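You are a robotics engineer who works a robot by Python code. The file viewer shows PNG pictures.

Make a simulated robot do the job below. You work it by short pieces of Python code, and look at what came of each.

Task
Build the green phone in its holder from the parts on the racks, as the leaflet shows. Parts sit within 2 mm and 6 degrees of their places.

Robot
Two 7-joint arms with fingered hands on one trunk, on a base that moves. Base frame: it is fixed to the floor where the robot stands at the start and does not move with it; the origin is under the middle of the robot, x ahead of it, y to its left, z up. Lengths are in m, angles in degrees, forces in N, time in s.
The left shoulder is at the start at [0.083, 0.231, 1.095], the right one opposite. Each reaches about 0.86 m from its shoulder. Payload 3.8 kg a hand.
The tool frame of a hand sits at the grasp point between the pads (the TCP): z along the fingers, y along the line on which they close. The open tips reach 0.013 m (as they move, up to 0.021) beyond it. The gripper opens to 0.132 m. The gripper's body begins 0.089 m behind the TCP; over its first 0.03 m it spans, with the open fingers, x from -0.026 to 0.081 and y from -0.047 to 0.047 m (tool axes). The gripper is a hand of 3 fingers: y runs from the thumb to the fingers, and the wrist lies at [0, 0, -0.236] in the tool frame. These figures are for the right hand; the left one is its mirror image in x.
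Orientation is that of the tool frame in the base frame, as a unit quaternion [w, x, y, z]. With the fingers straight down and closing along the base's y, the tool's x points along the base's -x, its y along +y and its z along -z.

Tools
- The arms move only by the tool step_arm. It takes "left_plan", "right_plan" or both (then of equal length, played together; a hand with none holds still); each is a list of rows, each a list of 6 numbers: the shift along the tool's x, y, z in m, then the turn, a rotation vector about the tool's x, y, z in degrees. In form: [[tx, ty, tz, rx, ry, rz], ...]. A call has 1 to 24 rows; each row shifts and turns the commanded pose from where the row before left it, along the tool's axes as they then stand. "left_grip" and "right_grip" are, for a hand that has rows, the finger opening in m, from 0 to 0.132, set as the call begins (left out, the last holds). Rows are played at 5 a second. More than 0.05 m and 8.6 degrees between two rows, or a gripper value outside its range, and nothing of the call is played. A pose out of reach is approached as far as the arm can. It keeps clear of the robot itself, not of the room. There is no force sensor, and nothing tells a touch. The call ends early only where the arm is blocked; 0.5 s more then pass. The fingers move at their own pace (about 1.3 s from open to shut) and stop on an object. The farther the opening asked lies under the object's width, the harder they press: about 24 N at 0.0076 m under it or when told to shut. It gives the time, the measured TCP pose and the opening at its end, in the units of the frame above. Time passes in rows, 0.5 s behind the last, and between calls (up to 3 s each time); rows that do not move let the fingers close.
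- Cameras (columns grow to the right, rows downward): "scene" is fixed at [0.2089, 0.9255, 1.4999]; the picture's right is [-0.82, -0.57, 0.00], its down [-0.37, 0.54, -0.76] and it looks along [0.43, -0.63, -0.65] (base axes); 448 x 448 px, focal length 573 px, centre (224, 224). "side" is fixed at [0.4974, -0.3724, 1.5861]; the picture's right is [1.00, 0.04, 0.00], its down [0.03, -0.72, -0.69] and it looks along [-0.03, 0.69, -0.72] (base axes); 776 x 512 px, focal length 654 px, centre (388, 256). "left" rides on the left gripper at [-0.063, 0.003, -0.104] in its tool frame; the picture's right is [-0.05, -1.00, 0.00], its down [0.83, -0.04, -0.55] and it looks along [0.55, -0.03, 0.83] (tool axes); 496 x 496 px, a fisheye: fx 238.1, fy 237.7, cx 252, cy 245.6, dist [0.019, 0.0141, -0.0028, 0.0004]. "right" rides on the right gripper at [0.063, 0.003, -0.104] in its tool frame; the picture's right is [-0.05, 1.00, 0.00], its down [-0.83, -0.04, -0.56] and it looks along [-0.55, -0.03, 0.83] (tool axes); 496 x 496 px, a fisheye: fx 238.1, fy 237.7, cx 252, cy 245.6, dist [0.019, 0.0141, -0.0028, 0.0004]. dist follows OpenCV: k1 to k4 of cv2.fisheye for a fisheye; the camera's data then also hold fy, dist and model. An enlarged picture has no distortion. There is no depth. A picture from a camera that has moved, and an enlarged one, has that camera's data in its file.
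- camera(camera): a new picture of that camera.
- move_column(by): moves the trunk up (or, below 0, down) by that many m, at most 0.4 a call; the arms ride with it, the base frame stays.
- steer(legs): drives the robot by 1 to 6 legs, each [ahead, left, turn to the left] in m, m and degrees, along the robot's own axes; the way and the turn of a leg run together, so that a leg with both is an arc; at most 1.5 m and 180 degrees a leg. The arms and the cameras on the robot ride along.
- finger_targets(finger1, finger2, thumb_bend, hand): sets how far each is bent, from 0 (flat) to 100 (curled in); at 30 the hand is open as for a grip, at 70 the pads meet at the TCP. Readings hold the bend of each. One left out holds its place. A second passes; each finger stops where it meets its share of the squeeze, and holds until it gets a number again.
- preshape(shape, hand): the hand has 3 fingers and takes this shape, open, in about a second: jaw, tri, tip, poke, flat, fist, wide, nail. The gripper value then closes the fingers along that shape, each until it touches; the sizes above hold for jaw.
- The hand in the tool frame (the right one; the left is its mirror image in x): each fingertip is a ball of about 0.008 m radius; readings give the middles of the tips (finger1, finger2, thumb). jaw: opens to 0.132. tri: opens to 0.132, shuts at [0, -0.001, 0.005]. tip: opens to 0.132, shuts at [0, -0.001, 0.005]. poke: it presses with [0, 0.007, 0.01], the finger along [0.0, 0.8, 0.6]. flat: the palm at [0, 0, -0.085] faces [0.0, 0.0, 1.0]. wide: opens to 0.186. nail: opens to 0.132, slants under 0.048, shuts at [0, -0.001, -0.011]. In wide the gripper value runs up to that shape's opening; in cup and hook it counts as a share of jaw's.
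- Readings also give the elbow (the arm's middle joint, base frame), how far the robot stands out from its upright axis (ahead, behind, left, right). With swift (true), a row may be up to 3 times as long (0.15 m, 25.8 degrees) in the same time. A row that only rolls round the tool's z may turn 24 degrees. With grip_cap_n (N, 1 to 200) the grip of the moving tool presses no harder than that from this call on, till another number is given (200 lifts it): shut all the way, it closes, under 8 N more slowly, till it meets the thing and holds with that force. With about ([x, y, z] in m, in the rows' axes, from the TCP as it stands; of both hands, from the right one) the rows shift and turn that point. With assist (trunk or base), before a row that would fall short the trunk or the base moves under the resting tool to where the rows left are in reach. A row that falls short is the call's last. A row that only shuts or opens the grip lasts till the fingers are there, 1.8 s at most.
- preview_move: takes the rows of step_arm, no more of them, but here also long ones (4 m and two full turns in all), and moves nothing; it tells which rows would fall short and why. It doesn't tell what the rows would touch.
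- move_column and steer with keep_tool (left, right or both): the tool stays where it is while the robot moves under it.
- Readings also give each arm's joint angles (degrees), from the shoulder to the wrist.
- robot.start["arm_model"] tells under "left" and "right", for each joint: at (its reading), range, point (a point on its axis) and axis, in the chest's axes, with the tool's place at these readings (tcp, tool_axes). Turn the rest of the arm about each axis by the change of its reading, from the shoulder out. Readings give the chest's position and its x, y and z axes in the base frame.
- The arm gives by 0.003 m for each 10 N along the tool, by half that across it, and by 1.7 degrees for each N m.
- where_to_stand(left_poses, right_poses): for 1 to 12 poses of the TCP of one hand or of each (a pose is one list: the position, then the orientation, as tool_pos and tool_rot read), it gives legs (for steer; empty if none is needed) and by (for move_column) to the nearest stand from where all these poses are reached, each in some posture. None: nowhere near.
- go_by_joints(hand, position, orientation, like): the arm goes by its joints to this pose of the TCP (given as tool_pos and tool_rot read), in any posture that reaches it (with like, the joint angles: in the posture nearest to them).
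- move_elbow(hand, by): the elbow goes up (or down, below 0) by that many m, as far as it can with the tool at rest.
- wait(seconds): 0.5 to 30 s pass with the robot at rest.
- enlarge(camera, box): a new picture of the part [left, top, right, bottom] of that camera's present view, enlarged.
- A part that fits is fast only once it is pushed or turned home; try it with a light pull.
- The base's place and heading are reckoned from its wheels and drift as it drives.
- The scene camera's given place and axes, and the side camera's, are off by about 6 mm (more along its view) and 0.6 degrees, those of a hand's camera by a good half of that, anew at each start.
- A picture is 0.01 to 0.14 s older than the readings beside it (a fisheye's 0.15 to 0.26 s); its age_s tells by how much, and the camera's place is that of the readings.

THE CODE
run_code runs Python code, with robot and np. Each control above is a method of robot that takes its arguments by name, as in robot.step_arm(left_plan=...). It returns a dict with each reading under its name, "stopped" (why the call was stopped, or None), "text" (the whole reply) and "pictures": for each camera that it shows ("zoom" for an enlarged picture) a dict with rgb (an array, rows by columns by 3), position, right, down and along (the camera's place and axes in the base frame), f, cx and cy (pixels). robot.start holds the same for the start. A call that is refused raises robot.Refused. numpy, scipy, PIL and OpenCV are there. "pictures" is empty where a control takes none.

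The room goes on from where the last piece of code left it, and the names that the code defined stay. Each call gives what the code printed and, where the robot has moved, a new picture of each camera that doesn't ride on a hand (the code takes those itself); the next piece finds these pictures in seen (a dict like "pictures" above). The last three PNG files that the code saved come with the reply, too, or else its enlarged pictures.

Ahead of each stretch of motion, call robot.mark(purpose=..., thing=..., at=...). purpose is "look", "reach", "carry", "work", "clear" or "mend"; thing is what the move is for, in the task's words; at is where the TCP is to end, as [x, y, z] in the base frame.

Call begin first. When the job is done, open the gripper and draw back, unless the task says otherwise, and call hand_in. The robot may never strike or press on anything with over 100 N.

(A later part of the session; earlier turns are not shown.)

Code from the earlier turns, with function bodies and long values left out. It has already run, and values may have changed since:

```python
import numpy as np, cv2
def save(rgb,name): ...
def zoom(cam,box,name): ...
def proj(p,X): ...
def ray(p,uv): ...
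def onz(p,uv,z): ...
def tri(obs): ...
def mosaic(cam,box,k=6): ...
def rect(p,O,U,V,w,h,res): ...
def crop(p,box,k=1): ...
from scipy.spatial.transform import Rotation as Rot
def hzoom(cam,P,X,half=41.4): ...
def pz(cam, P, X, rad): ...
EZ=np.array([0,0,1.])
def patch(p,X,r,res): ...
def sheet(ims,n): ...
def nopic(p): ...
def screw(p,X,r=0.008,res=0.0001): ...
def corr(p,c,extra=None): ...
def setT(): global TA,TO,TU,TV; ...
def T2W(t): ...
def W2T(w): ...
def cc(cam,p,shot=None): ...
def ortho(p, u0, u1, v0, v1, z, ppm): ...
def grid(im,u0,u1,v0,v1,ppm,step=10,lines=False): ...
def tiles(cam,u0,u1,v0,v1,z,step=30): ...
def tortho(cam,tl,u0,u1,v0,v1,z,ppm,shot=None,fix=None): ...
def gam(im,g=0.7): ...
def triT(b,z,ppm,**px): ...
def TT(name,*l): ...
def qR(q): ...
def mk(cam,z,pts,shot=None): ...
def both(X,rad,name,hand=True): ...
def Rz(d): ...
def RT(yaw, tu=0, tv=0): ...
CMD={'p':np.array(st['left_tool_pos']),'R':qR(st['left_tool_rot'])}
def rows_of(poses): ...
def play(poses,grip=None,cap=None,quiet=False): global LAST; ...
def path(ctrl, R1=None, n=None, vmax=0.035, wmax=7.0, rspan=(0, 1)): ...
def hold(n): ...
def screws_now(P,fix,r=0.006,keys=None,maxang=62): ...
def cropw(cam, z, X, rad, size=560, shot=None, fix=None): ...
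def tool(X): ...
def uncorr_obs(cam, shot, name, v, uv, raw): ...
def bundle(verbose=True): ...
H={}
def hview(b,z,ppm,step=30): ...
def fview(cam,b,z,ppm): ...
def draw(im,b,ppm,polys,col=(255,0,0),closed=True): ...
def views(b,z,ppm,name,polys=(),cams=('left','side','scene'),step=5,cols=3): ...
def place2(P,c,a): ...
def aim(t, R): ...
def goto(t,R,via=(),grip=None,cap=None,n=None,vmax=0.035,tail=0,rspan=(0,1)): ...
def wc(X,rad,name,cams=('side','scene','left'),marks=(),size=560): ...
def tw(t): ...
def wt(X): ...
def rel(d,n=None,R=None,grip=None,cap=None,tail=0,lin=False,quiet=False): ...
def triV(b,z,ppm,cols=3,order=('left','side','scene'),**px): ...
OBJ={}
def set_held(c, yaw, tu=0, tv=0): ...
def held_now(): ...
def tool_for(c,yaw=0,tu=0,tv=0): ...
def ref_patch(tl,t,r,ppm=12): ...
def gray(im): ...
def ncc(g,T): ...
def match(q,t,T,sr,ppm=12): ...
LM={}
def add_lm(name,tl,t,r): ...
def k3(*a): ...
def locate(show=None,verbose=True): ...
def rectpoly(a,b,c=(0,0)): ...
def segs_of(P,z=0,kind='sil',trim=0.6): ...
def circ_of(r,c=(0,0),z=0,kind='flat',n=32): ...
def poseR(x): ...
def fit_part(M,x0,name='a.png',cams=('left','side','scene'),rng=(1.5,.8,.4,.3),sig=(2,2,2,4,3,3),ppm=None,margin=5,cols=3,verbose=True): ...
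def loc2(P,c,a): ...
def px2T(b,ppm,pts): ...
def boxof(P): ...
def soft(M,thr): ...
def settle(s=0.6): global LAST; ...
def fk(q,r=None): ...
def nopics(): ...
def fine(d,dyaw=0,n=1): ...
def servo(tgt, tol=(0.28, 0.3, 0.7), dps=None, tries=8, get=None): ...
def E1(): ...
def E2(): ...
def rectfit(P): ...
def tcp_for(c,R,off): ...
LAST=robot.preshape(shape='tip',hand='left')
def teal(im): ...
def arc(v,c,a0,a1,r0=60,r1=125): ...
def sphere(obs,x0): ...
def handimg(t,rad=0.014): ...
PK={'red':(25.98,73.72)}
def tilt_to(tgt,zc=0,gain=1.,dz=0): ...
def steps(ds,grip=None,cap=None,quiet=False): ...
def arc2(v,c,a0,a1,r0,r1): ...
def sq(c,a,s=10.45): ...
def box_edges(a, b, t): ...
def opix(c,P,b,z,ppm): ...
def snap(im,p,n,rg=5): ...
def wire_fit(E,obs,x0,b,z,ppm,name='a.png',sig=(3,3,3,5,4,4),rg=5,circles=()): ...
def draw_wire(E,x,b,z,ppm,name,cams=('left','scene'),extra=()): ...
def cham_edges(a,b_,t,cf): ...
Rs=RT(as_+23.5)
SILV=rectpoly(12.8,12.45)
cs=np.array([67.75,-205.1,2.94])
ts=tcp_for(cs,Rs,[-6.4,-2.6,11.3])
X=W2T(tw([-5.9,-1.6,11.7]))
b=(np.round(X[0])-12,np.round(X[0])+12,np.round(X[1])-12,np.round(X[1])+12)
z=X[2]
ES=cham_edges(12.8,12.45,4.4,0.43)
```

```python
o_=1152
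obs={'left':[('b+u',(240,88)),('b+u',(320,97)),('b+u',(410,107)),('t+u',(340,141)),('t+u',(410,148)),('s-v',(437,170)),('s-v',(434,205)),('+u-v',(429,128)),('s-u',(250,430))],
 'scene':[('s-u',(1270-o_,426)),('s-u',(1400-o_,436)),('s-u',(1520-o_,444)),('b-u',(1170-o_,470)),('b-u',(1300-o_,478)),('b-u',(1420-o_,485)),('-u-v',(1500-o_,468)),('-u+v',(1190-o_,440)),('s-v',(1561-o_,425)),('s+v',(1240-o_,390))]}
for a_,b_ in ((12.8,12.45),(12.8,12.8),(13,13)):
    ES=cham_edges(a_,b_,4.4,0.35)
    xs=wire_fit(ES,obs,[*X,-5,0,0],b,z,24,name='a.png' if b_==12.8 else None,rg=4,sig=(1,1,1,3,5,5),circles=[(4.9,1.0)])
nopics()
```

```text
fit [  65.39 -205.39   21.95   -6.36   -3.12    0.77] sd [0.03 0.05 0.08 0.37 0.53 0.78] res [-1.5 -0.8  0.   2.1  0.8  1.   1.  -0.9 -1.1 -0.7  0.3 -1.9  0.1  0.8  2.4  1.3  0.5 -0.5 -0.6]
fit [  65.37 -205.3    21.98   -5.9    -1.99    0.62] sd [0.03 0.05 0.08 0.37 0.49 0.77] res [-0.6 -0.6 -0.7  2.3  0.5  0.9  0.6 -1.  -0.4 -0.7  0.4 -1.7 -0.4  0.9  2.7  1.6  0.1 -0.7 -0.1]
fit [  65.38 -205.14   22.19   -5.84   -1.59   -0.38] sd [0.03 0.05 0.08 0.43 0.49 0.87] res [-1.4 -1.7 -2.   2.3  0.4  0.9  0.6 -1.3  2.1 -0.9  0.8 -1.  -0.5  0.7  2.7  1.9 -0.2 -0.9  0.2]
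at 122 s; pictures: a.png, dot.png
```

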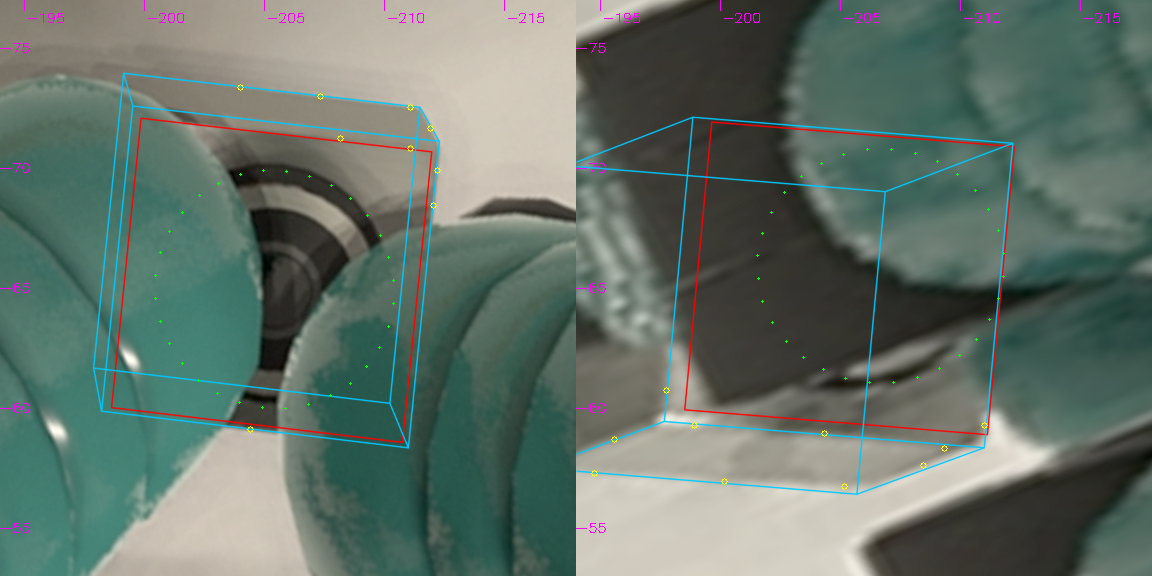

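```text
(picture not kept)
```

```python
set_held(xs[:3]*0+[65.37,-205.3,21.98],-5.6,-1.7,0.6)
ES=cham_edges(12.8,12.8,4.4,0.35)
bb=(-39,-13,48,86)
PK['silver']=(-25.6,71.7)
draw_wire(cham_edges(10.45,10.45,4.4,.43),[-27.15,57.98,16.75,-0.3,0,0],bb,14.6,20,'a.png',cams=('side','scene'),extra=[(place2(rectpoly(13.6,13.6),PK['silver'],-0.3),14.6)])
views(bb,14.6,20,'b.png',cams=('side','scene'),cols=2)
nopics()
```

```text
held at [-5.96 -1.23 11.63]
at 122 s; pictures: a.png, b.png, dot.png
```

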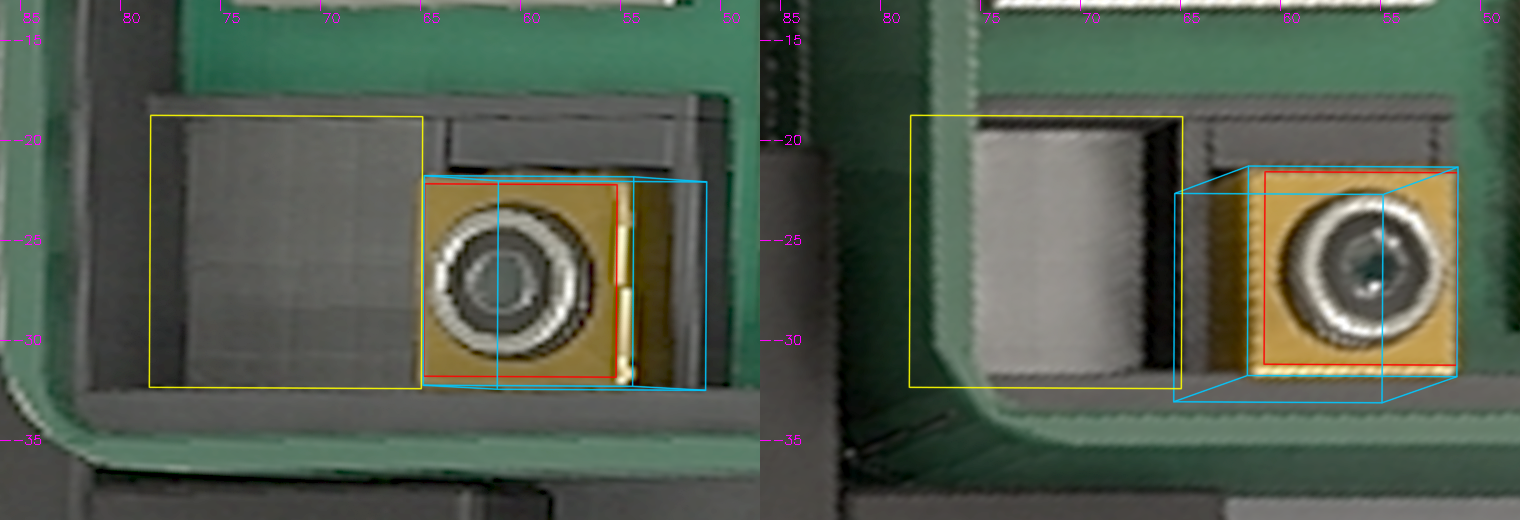

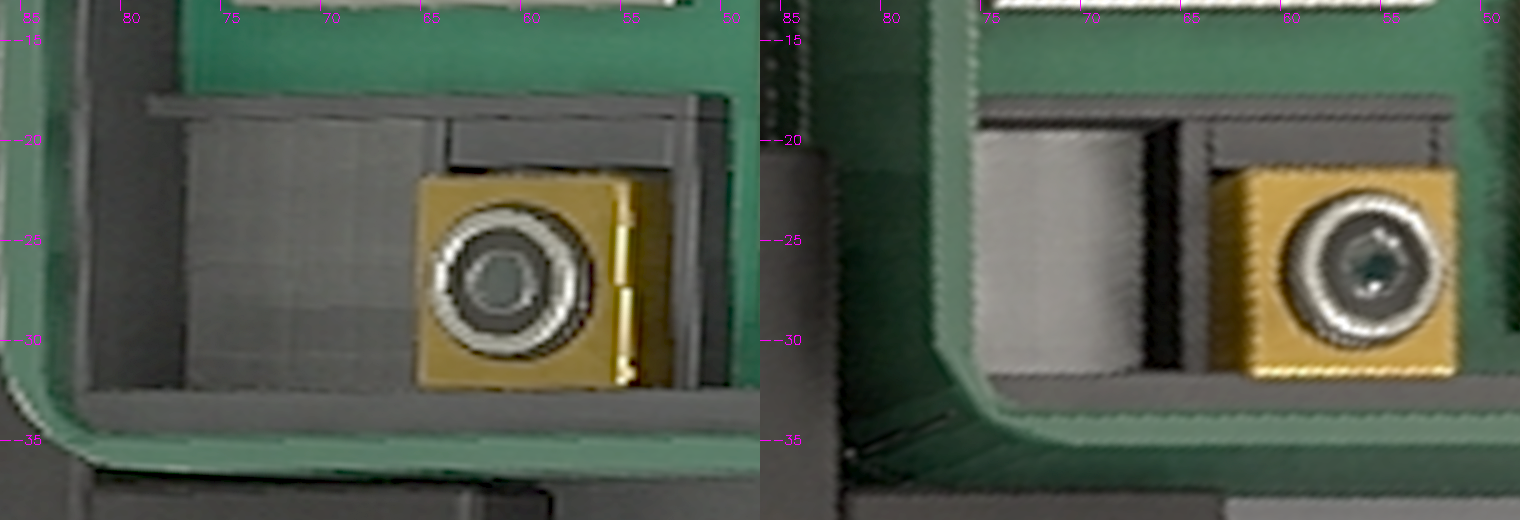

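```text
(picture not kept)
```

```python
PK['silver']=(-25.7,71.7)
H['dp']=np.array([-1.5,0.8,-1.6]);H['dr']=np.array([0,-0.1,0.0])
tg=np.r_[np.array(PK['silver'])+[0.5,-0.5],24.0];t,R=tool_for(tg,-0.2);print(t.round(2))
robot.mark(purpose='carry',thing='silver camera',at=list(T2W(t-[0,0,2.5])))
goto(t,R,via=[(55,-175,66),(t[0]+4,t[1]-15,66)],vmax=0.036)
settle(0.7);locate()
c,e=held_now();print(c.round(2),e.round(2))
b=(-37,-13,60,84);z=20
draw_wire(ES,np.r_[c,e],b,z,24,'a.png',extra=[(sq(PK['silver'],-0.2,13.6),14.6)],cams=('left','side','scene'))
nopics()
```

```text
[-31.14  69.17  35.53]
t 125.3 n 13 cmdT [-29.6  68.4  37.1] err [ 0.3 -1.   0.6] [ 0.04 -0.05 -0.02] w 0.0001 stopped None
t 126.0 read-cmd [ 0.5 -1.   0.8] w 0.0001
loc 7/7 B-- H+ M-- uc0 uc1 uc2 bc1 rms 0.5 ex [-0.9  0.3  1.4] [ 0.02 -0.07  0.14] TCP [-30.52  67.71  35.55] -cmd [-0.88 -0.66 -1.58] [ 0.07 -0.08  0.04]
[-24.59  69.76  24.02] [-0.16  0.07  0.02]
at 126 s; pictures: scene, side, a.png, dot.png
```

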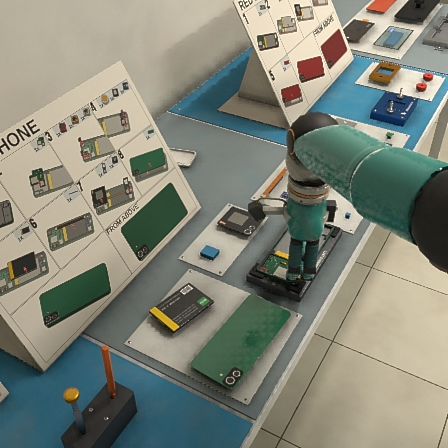

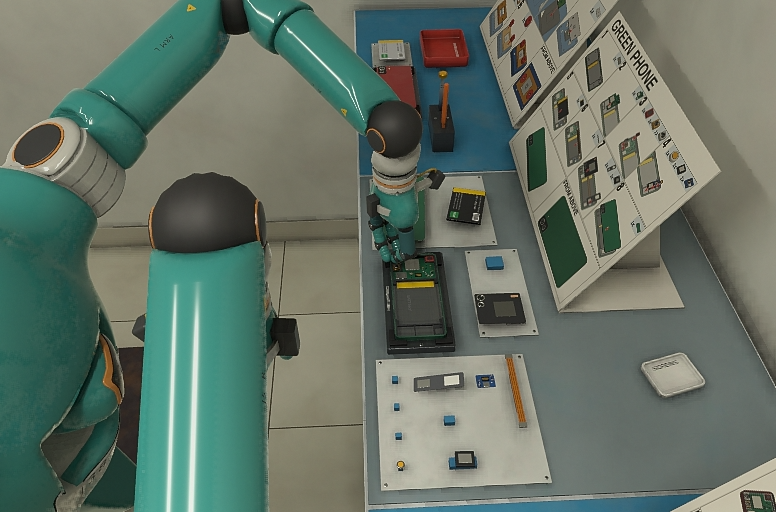

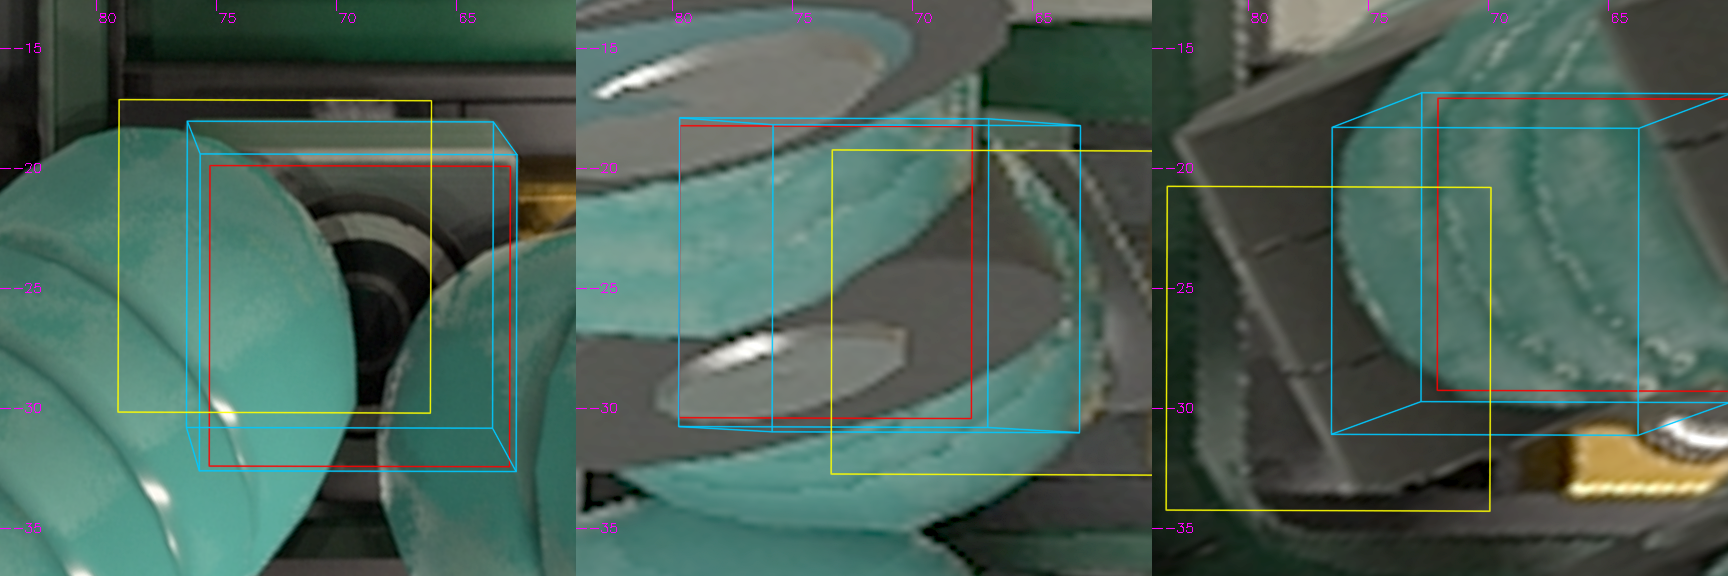

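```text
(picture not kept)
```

```python
steps([(0,0.3,-1.4),(-0.1,0.4,-1.1),(-1.0,1.0,0)],quiet=True);settle(0.7);locate()
c,e=held_now();print(c.round(2),e.round(2))
z=17
draw_wire(ES,np.r_[c,e],b,z,24,'a.png',extra=[(sq(PK['silver'],-0.2,13.6),14.6)],cams=('left','side','scene'))
nopics()
```

```text
t 127.7 read-cmd [ 0.2 -0.8  0.7] w 0.0001
loc 6/6 B-- H+ uc0 uc1 uc2 bc1 rms 0.4 ex [-0.1  0.5  2.4] [-0.06 -0.12  0.09] TCP [-32.13  70.75  33.8 ] -cmd [-1.4   0.68 -0.82] [ 0.09 -0.11  0.03]
[-26.2   72.8   22.28] [-0.17  0.09 -0.01]
at 128 s; pictures: scene, side, a.png, dot.png
```

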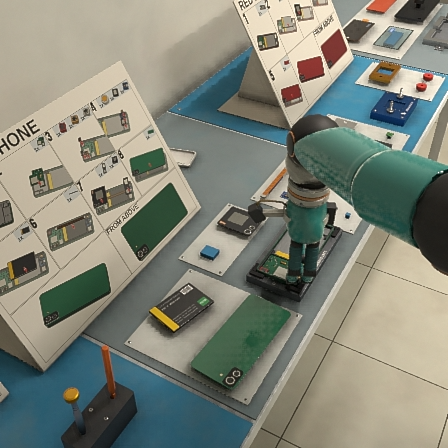

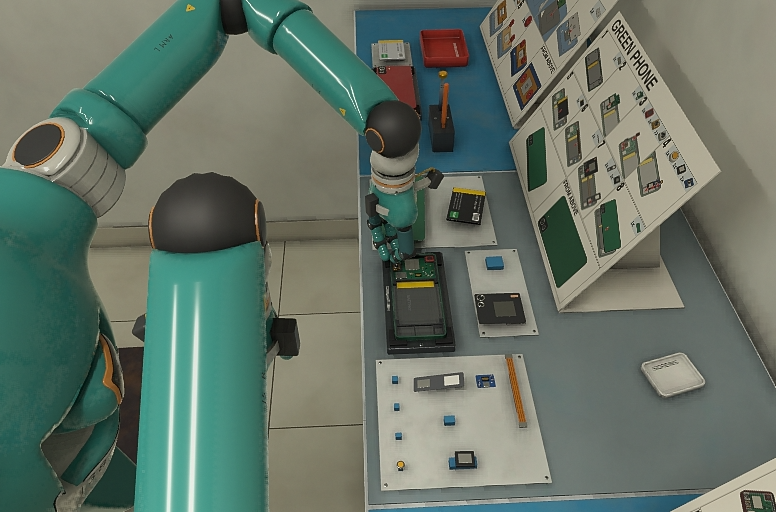

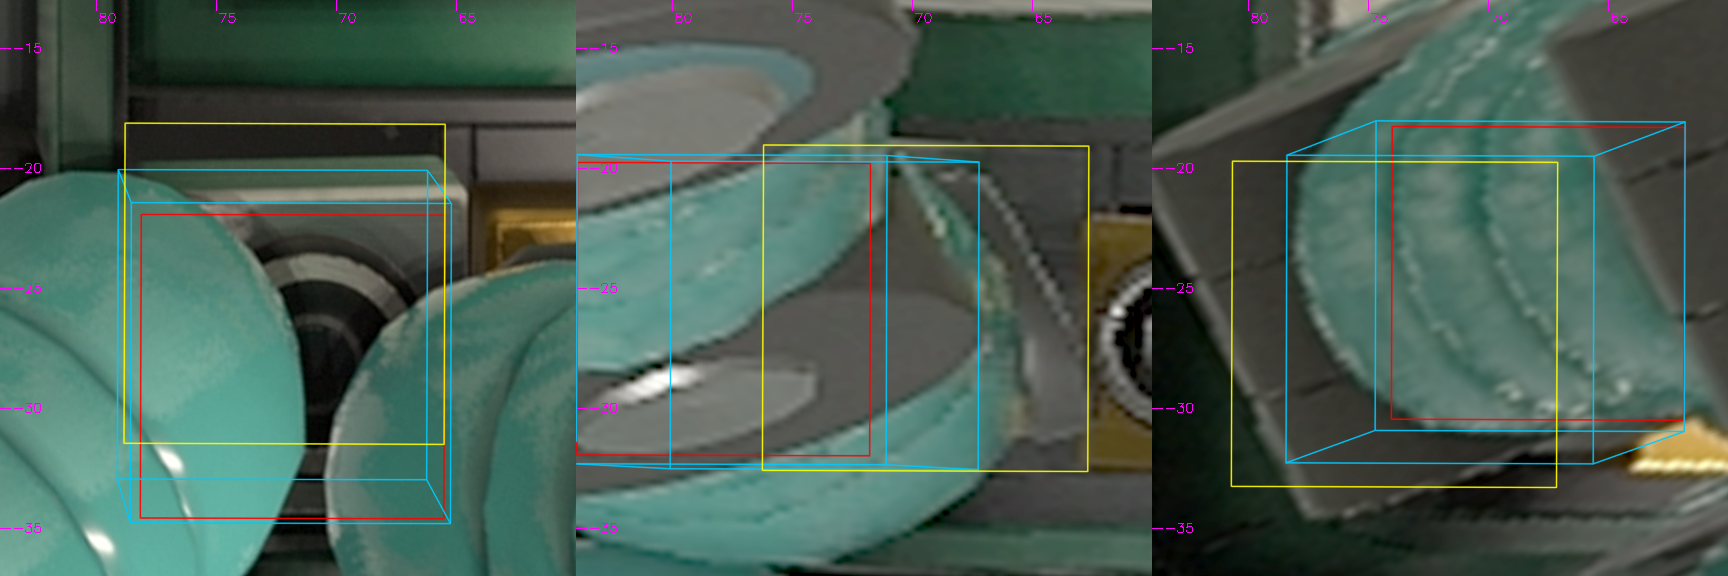

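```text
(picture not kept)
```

```python
print(LAST['left_fingertips'])
b=(-36,-14,61,83)
views(b,z,26,'b.png')
nopics()
```

```text
[[-0.0126, 0.0067, 0.0061], [0.0124, 0.0052, 0.0036], [0.0008, -0.0069, 0.0036]]
at 128 s; pictures: b.png, dot.png
```

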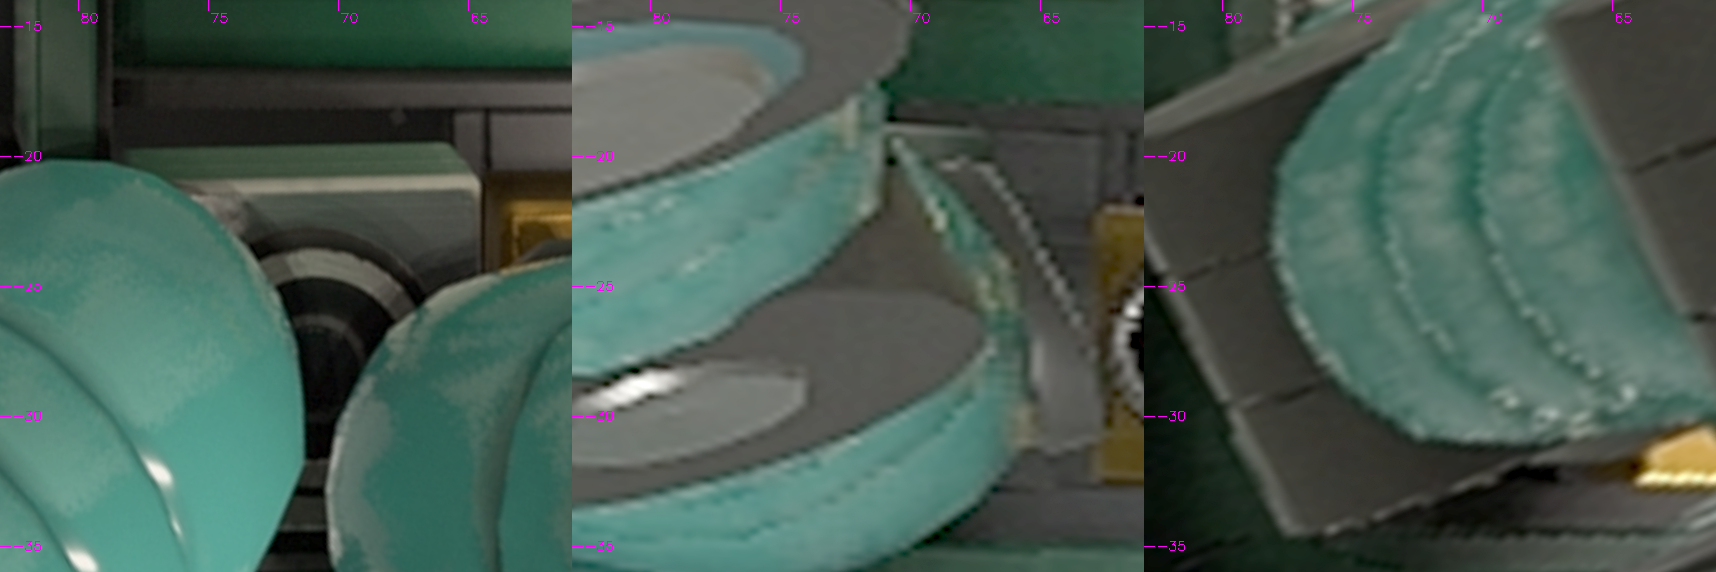

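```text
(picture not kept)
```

```python
obs={'left':[('b+u',(160,150)),('b+u',(300,146)),('b+u',(435,143)),('s+u',(240,177)),('s+u',(450,175)),('t+u',(270,192)),('t+u',(455,190)),('s-v',(482,215)),('s-v',(483,255)),('+u-v',(465,160))],
 'side':[('+u-v',(925-572,128)),('+u-v',(970-572,132)),('b-v',(990-572,146))]}
xs=wire_fit(ES,obs,np.r_[c,e],b,z,26,name='a.png',rg=3,sig=(1,1,.6,3,4,4),circles=[(4.9,0.0)])
print('bottom',(xs[:3]+poseR(xs)@[0,0,-4.4]).round(2))
print('pocket wall corner',triT(b,z,26,left=(456,111),side=(1095-572,128)))
nopics()
```

```text
fit [-25.55  72.09  22.64   0.61   1.99   0.87] sd [0.07 0.05 0.2  0.82 2.66 0.61] res [-0.  -0.   0.   0.4  0.6 -0.3 -0.3  0.5  0.2 -1.1 -0.2 -0.3  0. ]
bottom [-25.62  72.25  18.24]
pocket wall corner (array([-18.85,  64.93,  14.86]), np.float64(0.08))
at 128 s; pictures: a.png, dot.png
```

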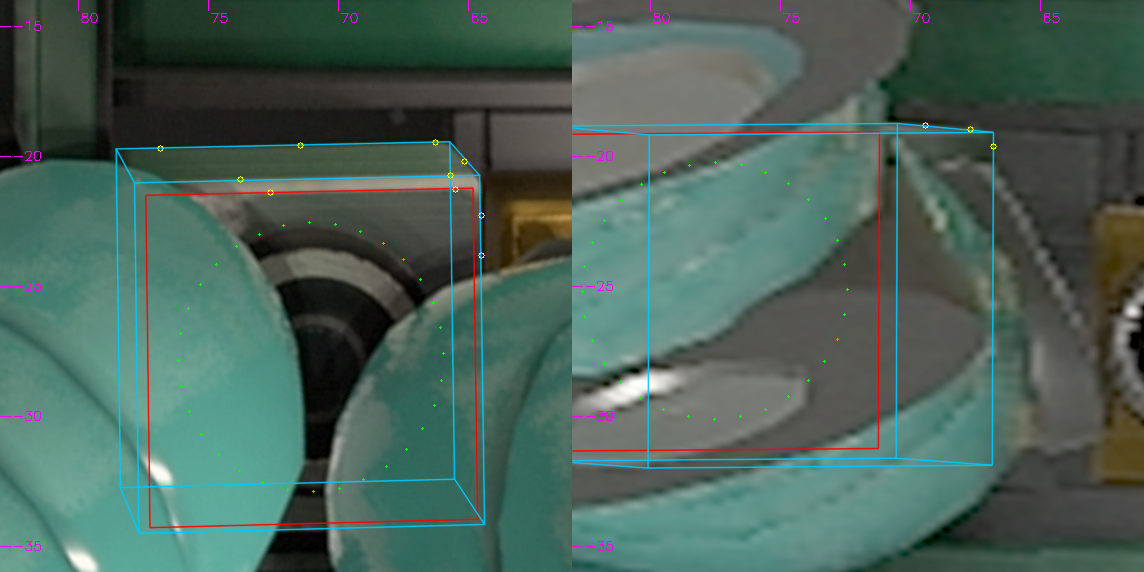

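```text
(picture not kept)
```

```python
steps([(0,-0.9,0),(0,-0.5,-0.4),(0,0,-0.6),(0,0.5,0),(0,0.4,0)],quiet=True);settle(0.7);locate()
print(LAST['left_fingertips'])
set_held_prev=dict(OBJ)
c,e=held_now();print(c.round(2),e.round(2))
draw_wire(ES,np.r_[c+[0.6,-0.7,0],e],b,z,26,'a.png',extra=[(sq(PK['silver'],-0.2,13.6),14.7)],cams=('left','side'))
views(b,z,26,'b.png')
nopics()
```

```text
t 129.8 read-cmd [ 0.  -0.2  1. ] w 0.0001
loc 6/6 B-- H+ uc0 uc1 uc2 bc1 rms 0.5 ex [-0.2 -0.3  2.3] [ 0.   -0.01  0.  ] TCP [-31.99  69.44  32.47] -cmd [-1.25 -0.13 -1.16] [ 0.13 -0.15  0.01]
[[-0.0128, 0.007, 0.0048], [0.0122, 0.0039, 0.0036], [0.0008, -0.0069, 0.0036]]
[-26.04  71.49  20.95] [-0.19  0.13 -0.05]
at 130 s; pictures: scene, side, a.png, b.png, dot.png
```

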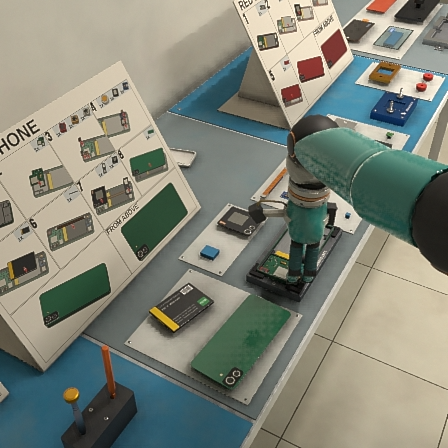

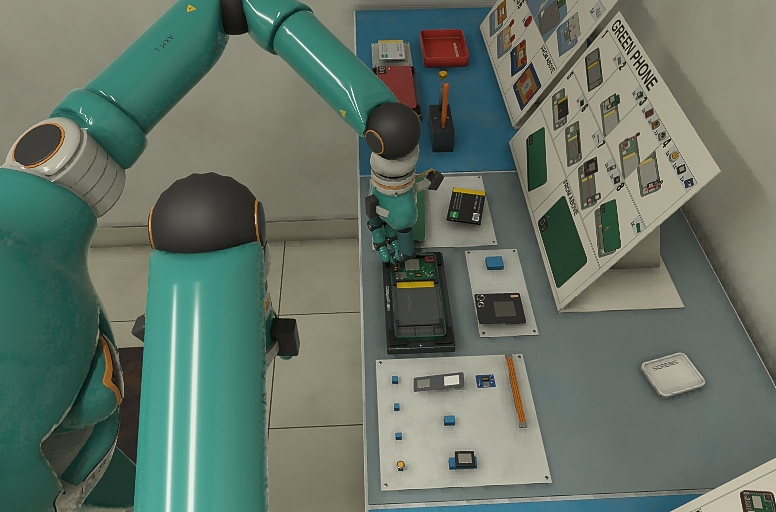

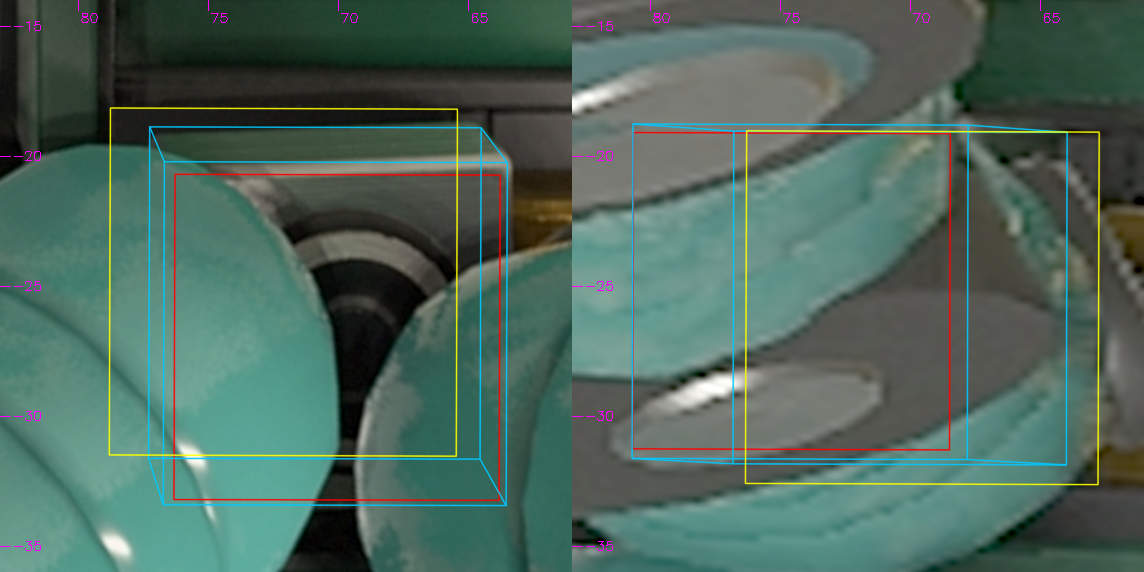

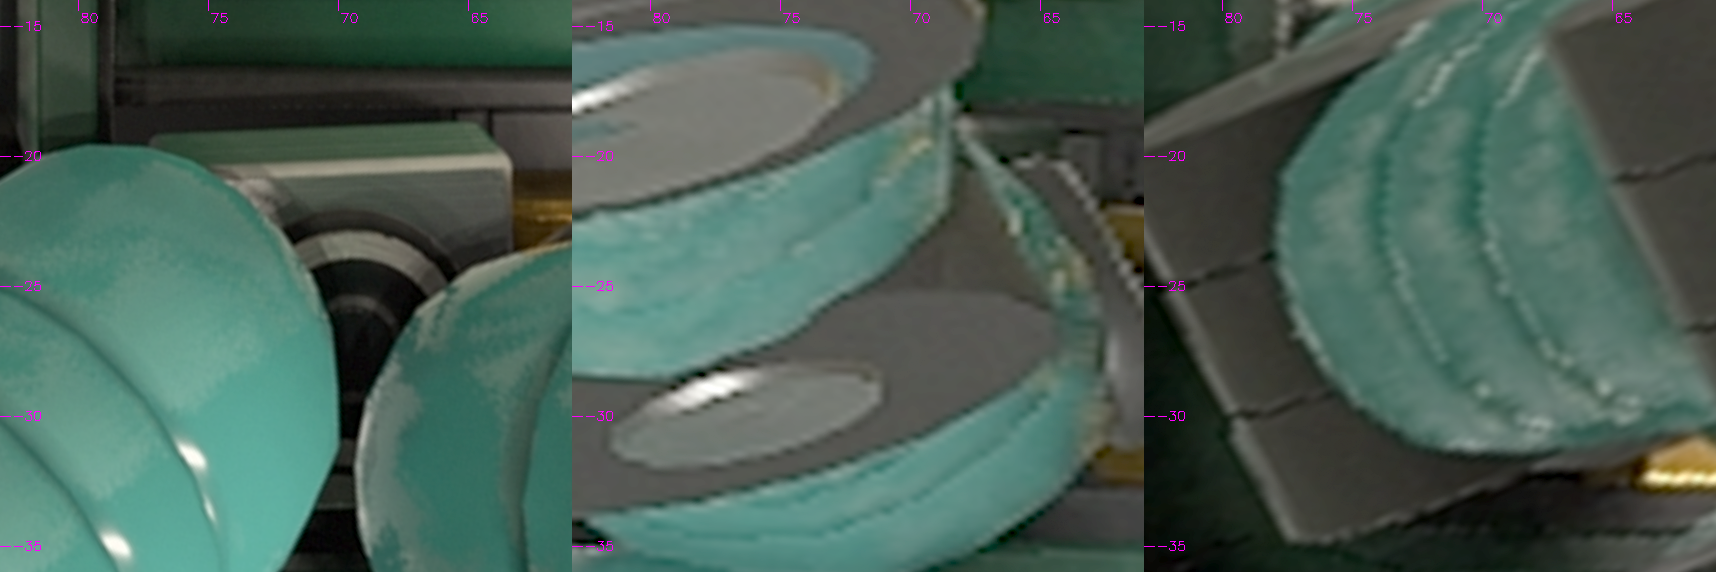

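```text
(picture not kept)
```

```python
set_held([-25.42,70.65,21.0],1.7,0,0)
w=np.radians(3)*TU+np.radians(-1.2)*EZ;d=(-0.5*TU+0.9*TV-0.1*EZ)*1e-3
play([(CMD['p']+d*s,Rot.from_rotvec(w*min(1,s*1.5)).as_matrix()@CMD['R']) for s in(1/3,2/3,1)],quiet=True);settle(0.7);locate()
print(LAST['left_fingertips'])
c,e=held_now();print(c.round(2),e.round(2))
draw_wire(ES,np.r_[c,e],b,z,26,'a.png',extra=[(sq(PK['silver'],-0.2,13.6),14.7)],cams=('left','side'))
views(b,z,26,'b.png')
nopics()
```

```text
held at [-6.13 -2.27 11.56]
t 131.3 read-cmd [0.4 0.1 1.3] w 0.0001
loc 9/9 B+- B-- S+- H+ uc0 uc1 uc2 bc0 bc1 rms 0.4 ex [0.7 0.1 2.1] [-0.09 -0.01  0.07] TCP [-32.21  70.78  32.04] -cmd [-0.98  0.31 -1.48] [ 0.07 -0.17  0.1 ]
[[-0.0116, 0.0059, 0.0056], [0.0125, 0.003, 0.0032], [-0.0004, -0.0083, 0.0027]]
[-25.62  72.45  20.65] [ 0.59  2.95 -0.04]
at 131 s; pictures: scene, side, a.png, b.png, dot.png
```

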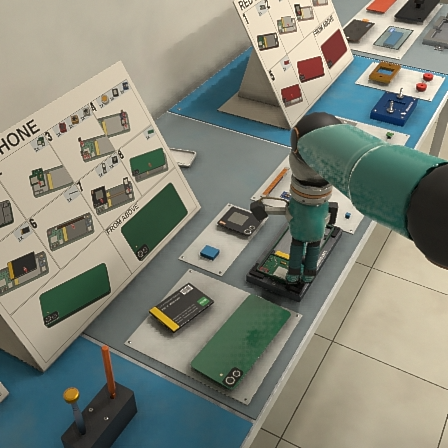

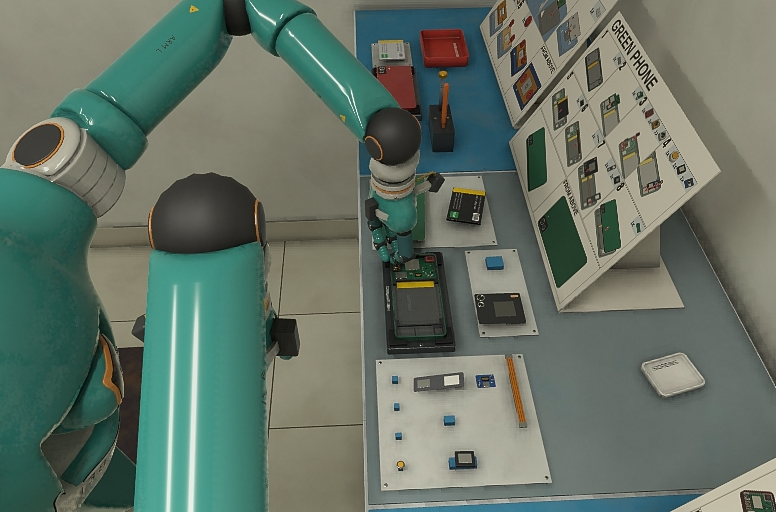

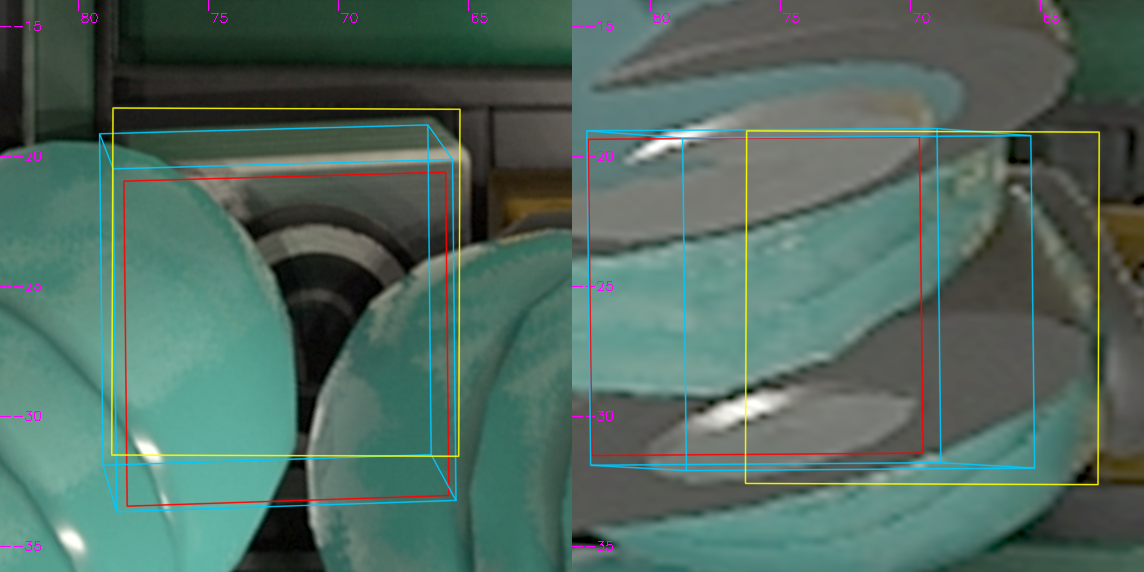

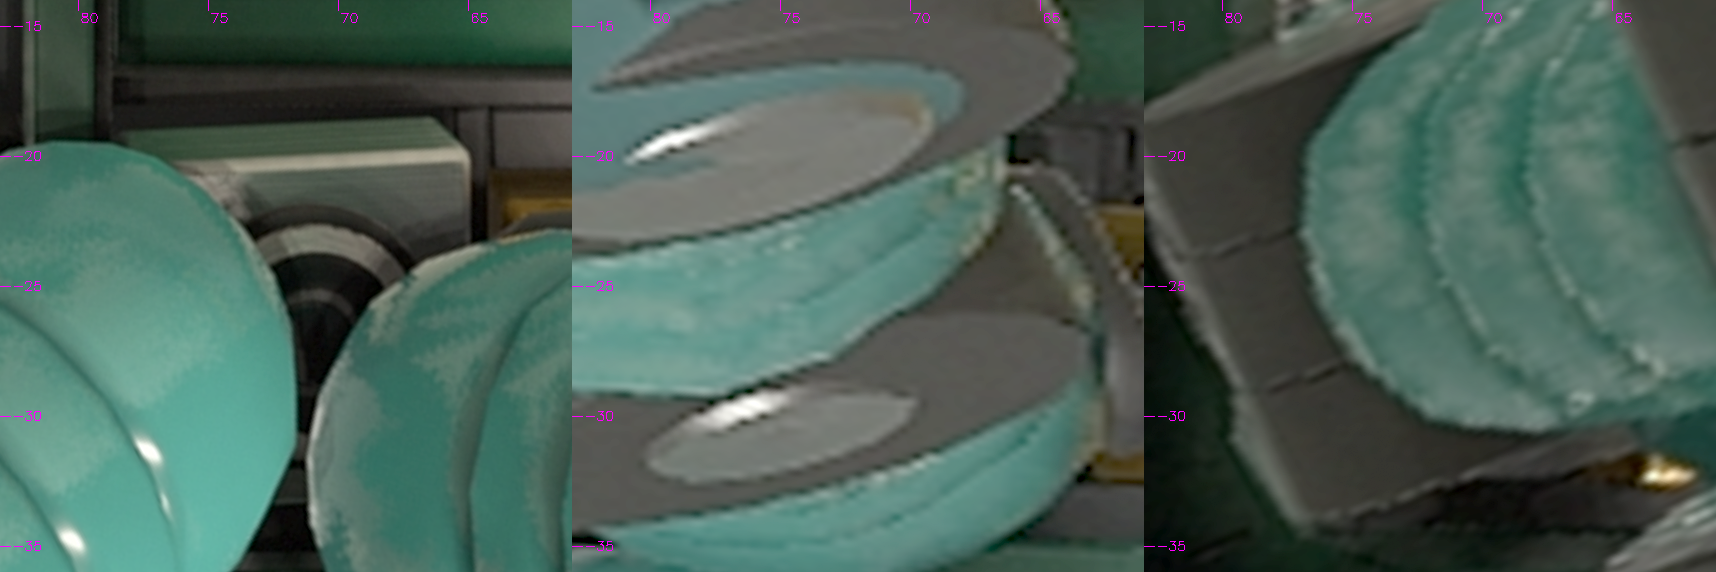

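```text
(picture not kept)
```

```python
obs={'left':[('b+u',(150,130)),('b+u',(300,123)),('b+u',(420,118)),('s+u',(240,155)),('s+u',(450,148)),('t+u',(270,168)),('t+u',(450,162)),('s-v',(469,185)),('s-v',(470,230)),('+u-v',(450,133))]}
for zz in (20.3,20.65,21.0):
    xs=wire_fit(ES,obs,np.r_[c[:2]+[.3,-.6],zz,e],b,z,26,name='a.png' if zz==20.65 else None,rg=3,sig=(1,1,.1,3,4,4),circles=[(4.9,0.0),(4.2,1.0)])
    P=np.array([[6.4,6.4,-4.4],[6.4,-6.4,-4.4],[-6.4,-6.4,-4.4],[-6.4,6.4,-4.4]])@poseR(xs).T+xs[:3];print(P.round(2).tolist())
print(triT(b,z,26,left=(460,108),side=(1095-572,128)))
nopics()
```

```text
fit [-25.46  71.54  20.3   -0.12   8.94   1.19] sd [0.04 0.11 0.1  1.27 4.07 0.64] res [ 0.   0.1  0.3  0.5  0.8 -0.5 -0.3  0.4  0.4 -1.7]
[[-19.12, 78.54, 16.82], [-19.19, 65.89, 14.83], [-31.99, 65.92, 15.1], [-31.92, 78.56, 17.09]]
fit [-25.35  71.62  20.65   0.05   8.46   1.24] sd [0.04 0.11 0.1  1.17 3.78 0.64] res [ 0.   0.1  0.2  0.5  0.8 -0.5 -0.3  0.4  0.3 -1.4]
[[-19.03, 78.6, 17.11], [-19.06, 65.94, 15.22], [-31.86, 65.93, 15.5], [-31.83, 78.59, 17.38]]
fit [-25.24  71.68  21.     0.01   8.69   1.33] sd [0.04 0.11 0.1  1.2  3.89 0.63] res [ 0.1  0.1  0.2  0.4  0.7 -0.5 -0.2  0.4  0.3 -1.4]
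[[-18.92, 78.67, 17.47], [-18.96, 66.02, 15.54], [-31.76, 66.01, 15.83], [-31.72, 78.67, 17.77]]
(array([-18.8 ,  64.9 ,  14.86]), np.float64(0.03))
at 131 s; pictures: a.png, dot.png
```

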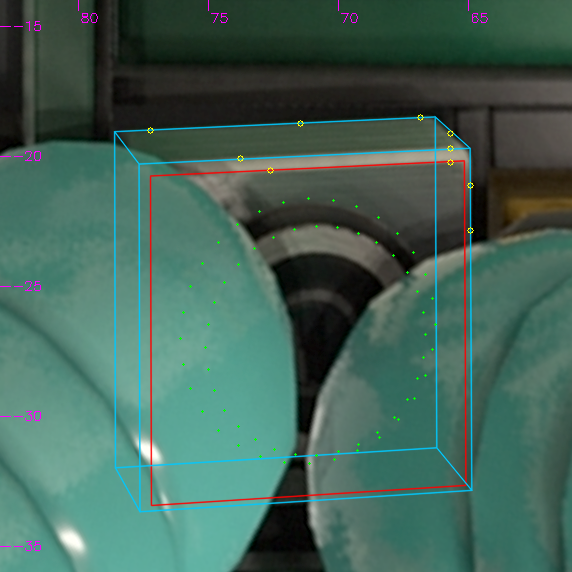

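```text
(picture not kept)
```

```python
set_held([-25.33,71.8,20.65],1.2,4.5,1.0)
fine((-0.75,0.1,0),n=1)
c,e=held_now()
draw_wire(ES,np.r_[c,e],b,z,26,'a.png',extra=[(sq(PK['silver'],-0.2,13.6),14.7)],cams=('left','side','scene'))
nopics()
```

```text
held at [-6.1  -2.98 11.5 ]
t 132.4 read-cmd [0.9 0.2 1.1] w 0.0001
ask [-0.75  0.1   0.    0.    0.    0.  ] got [-0.3   0.18 -0.25  0.04 -0.09  0.08] n 9 dp [-0.53  0.39 -1.73] ex [-0.3 -0.   1.6]
   held [-25.62  71.99  20.41] [1.32 4.54 0.92]
at 132 s; pictures: scene, side, a.png, dot.png
```

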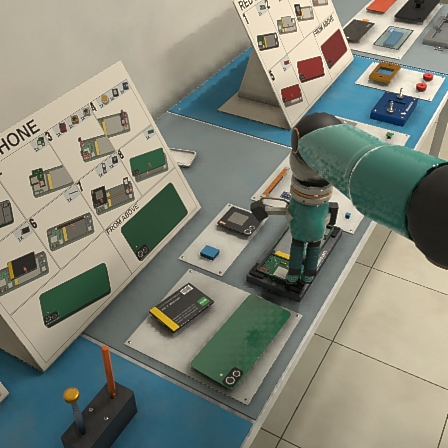

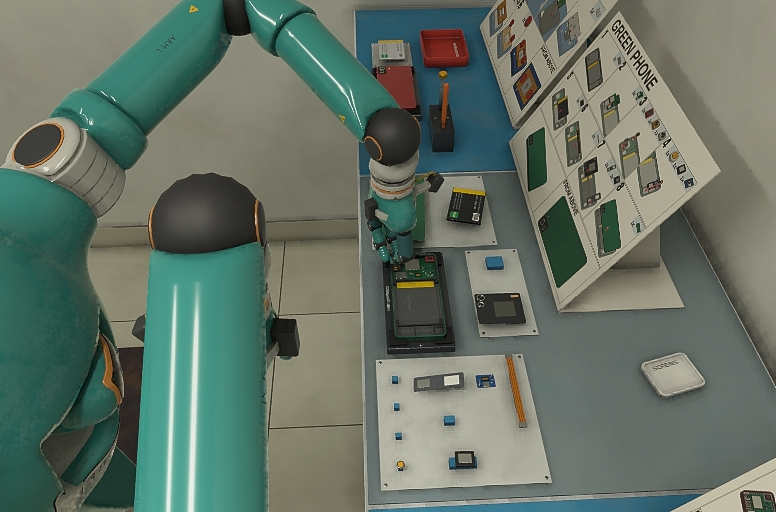

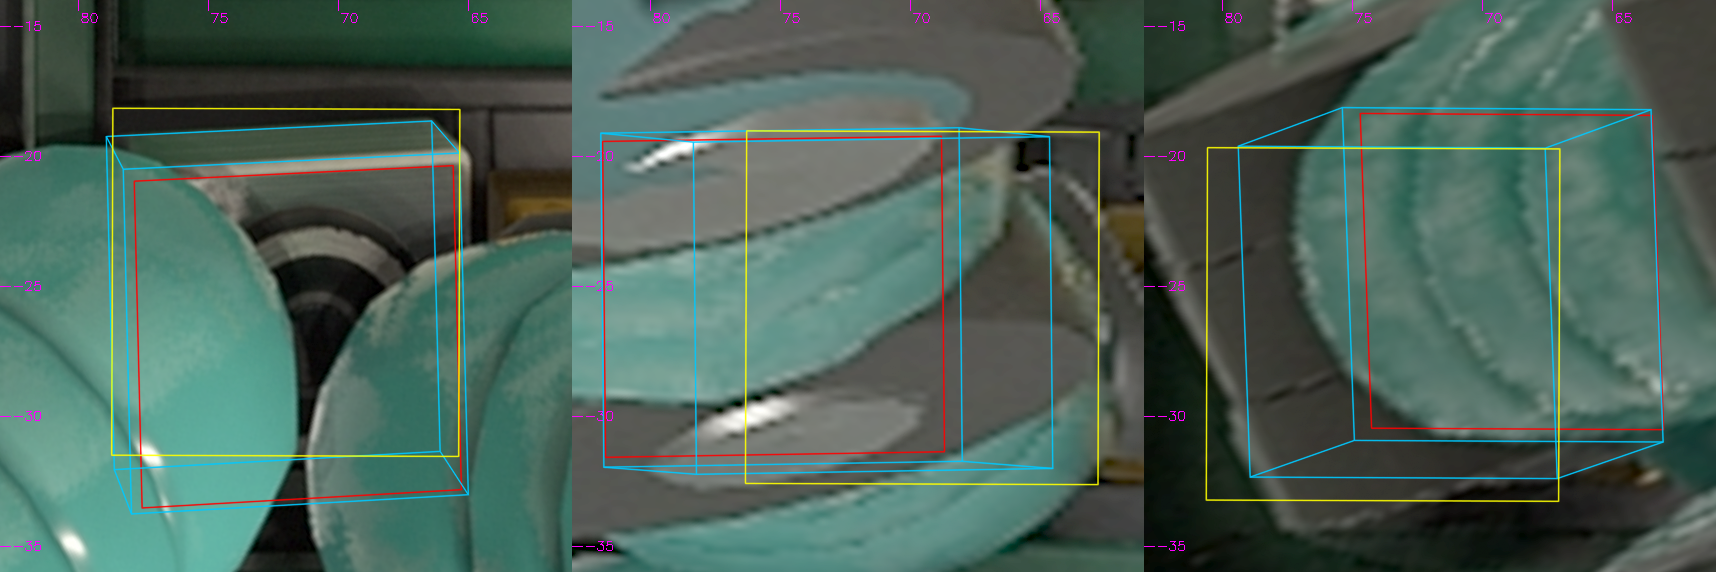

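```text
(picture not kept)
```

```python
robot.mark(purpose='clear',thing='silver camera',at=list(H['p']))
play(hold(2),grip=0.005);settle(0.5);locate();print(LAST['left_fingertips'])
OBJ.clear()
draw_wire(ES,[-25.7,71.75,16.75,-0.2,0,0],b,z,26,'a.png',cams=('left','side','scene'))
views(b,z,26,'b.png')
nopics()
```

```text
t 133.7 n 2 cmdT [-32.   70.6  33.5] err [ 0.2  1.4 -0.3] [0.3  0.04 0.27] w 0.0068 stopped None
t 134.2 read-cmd [-0.7  1.  -0.5] w 0.0053
loc 9/9 B+- B-- S+- H+ uc0 uc1 uc2 bc0 bc1 rms 0.4 ex [-1.2  0.2  2.3] [ 0.02 -0.08  0.07] TCP [-32.97  72.21  31.23] -cmd [-0.98  1.64 -2.3 ] [ 0.17 -0.17  0.27]
[[-0.0126, 0.0111, 0.0057], [0.0119, 0.0115, 0.0049], [0.0002, -0.0112, 0.004]]
at 134 s; pictures: scene, side, a.png, b.png, dot.png
```

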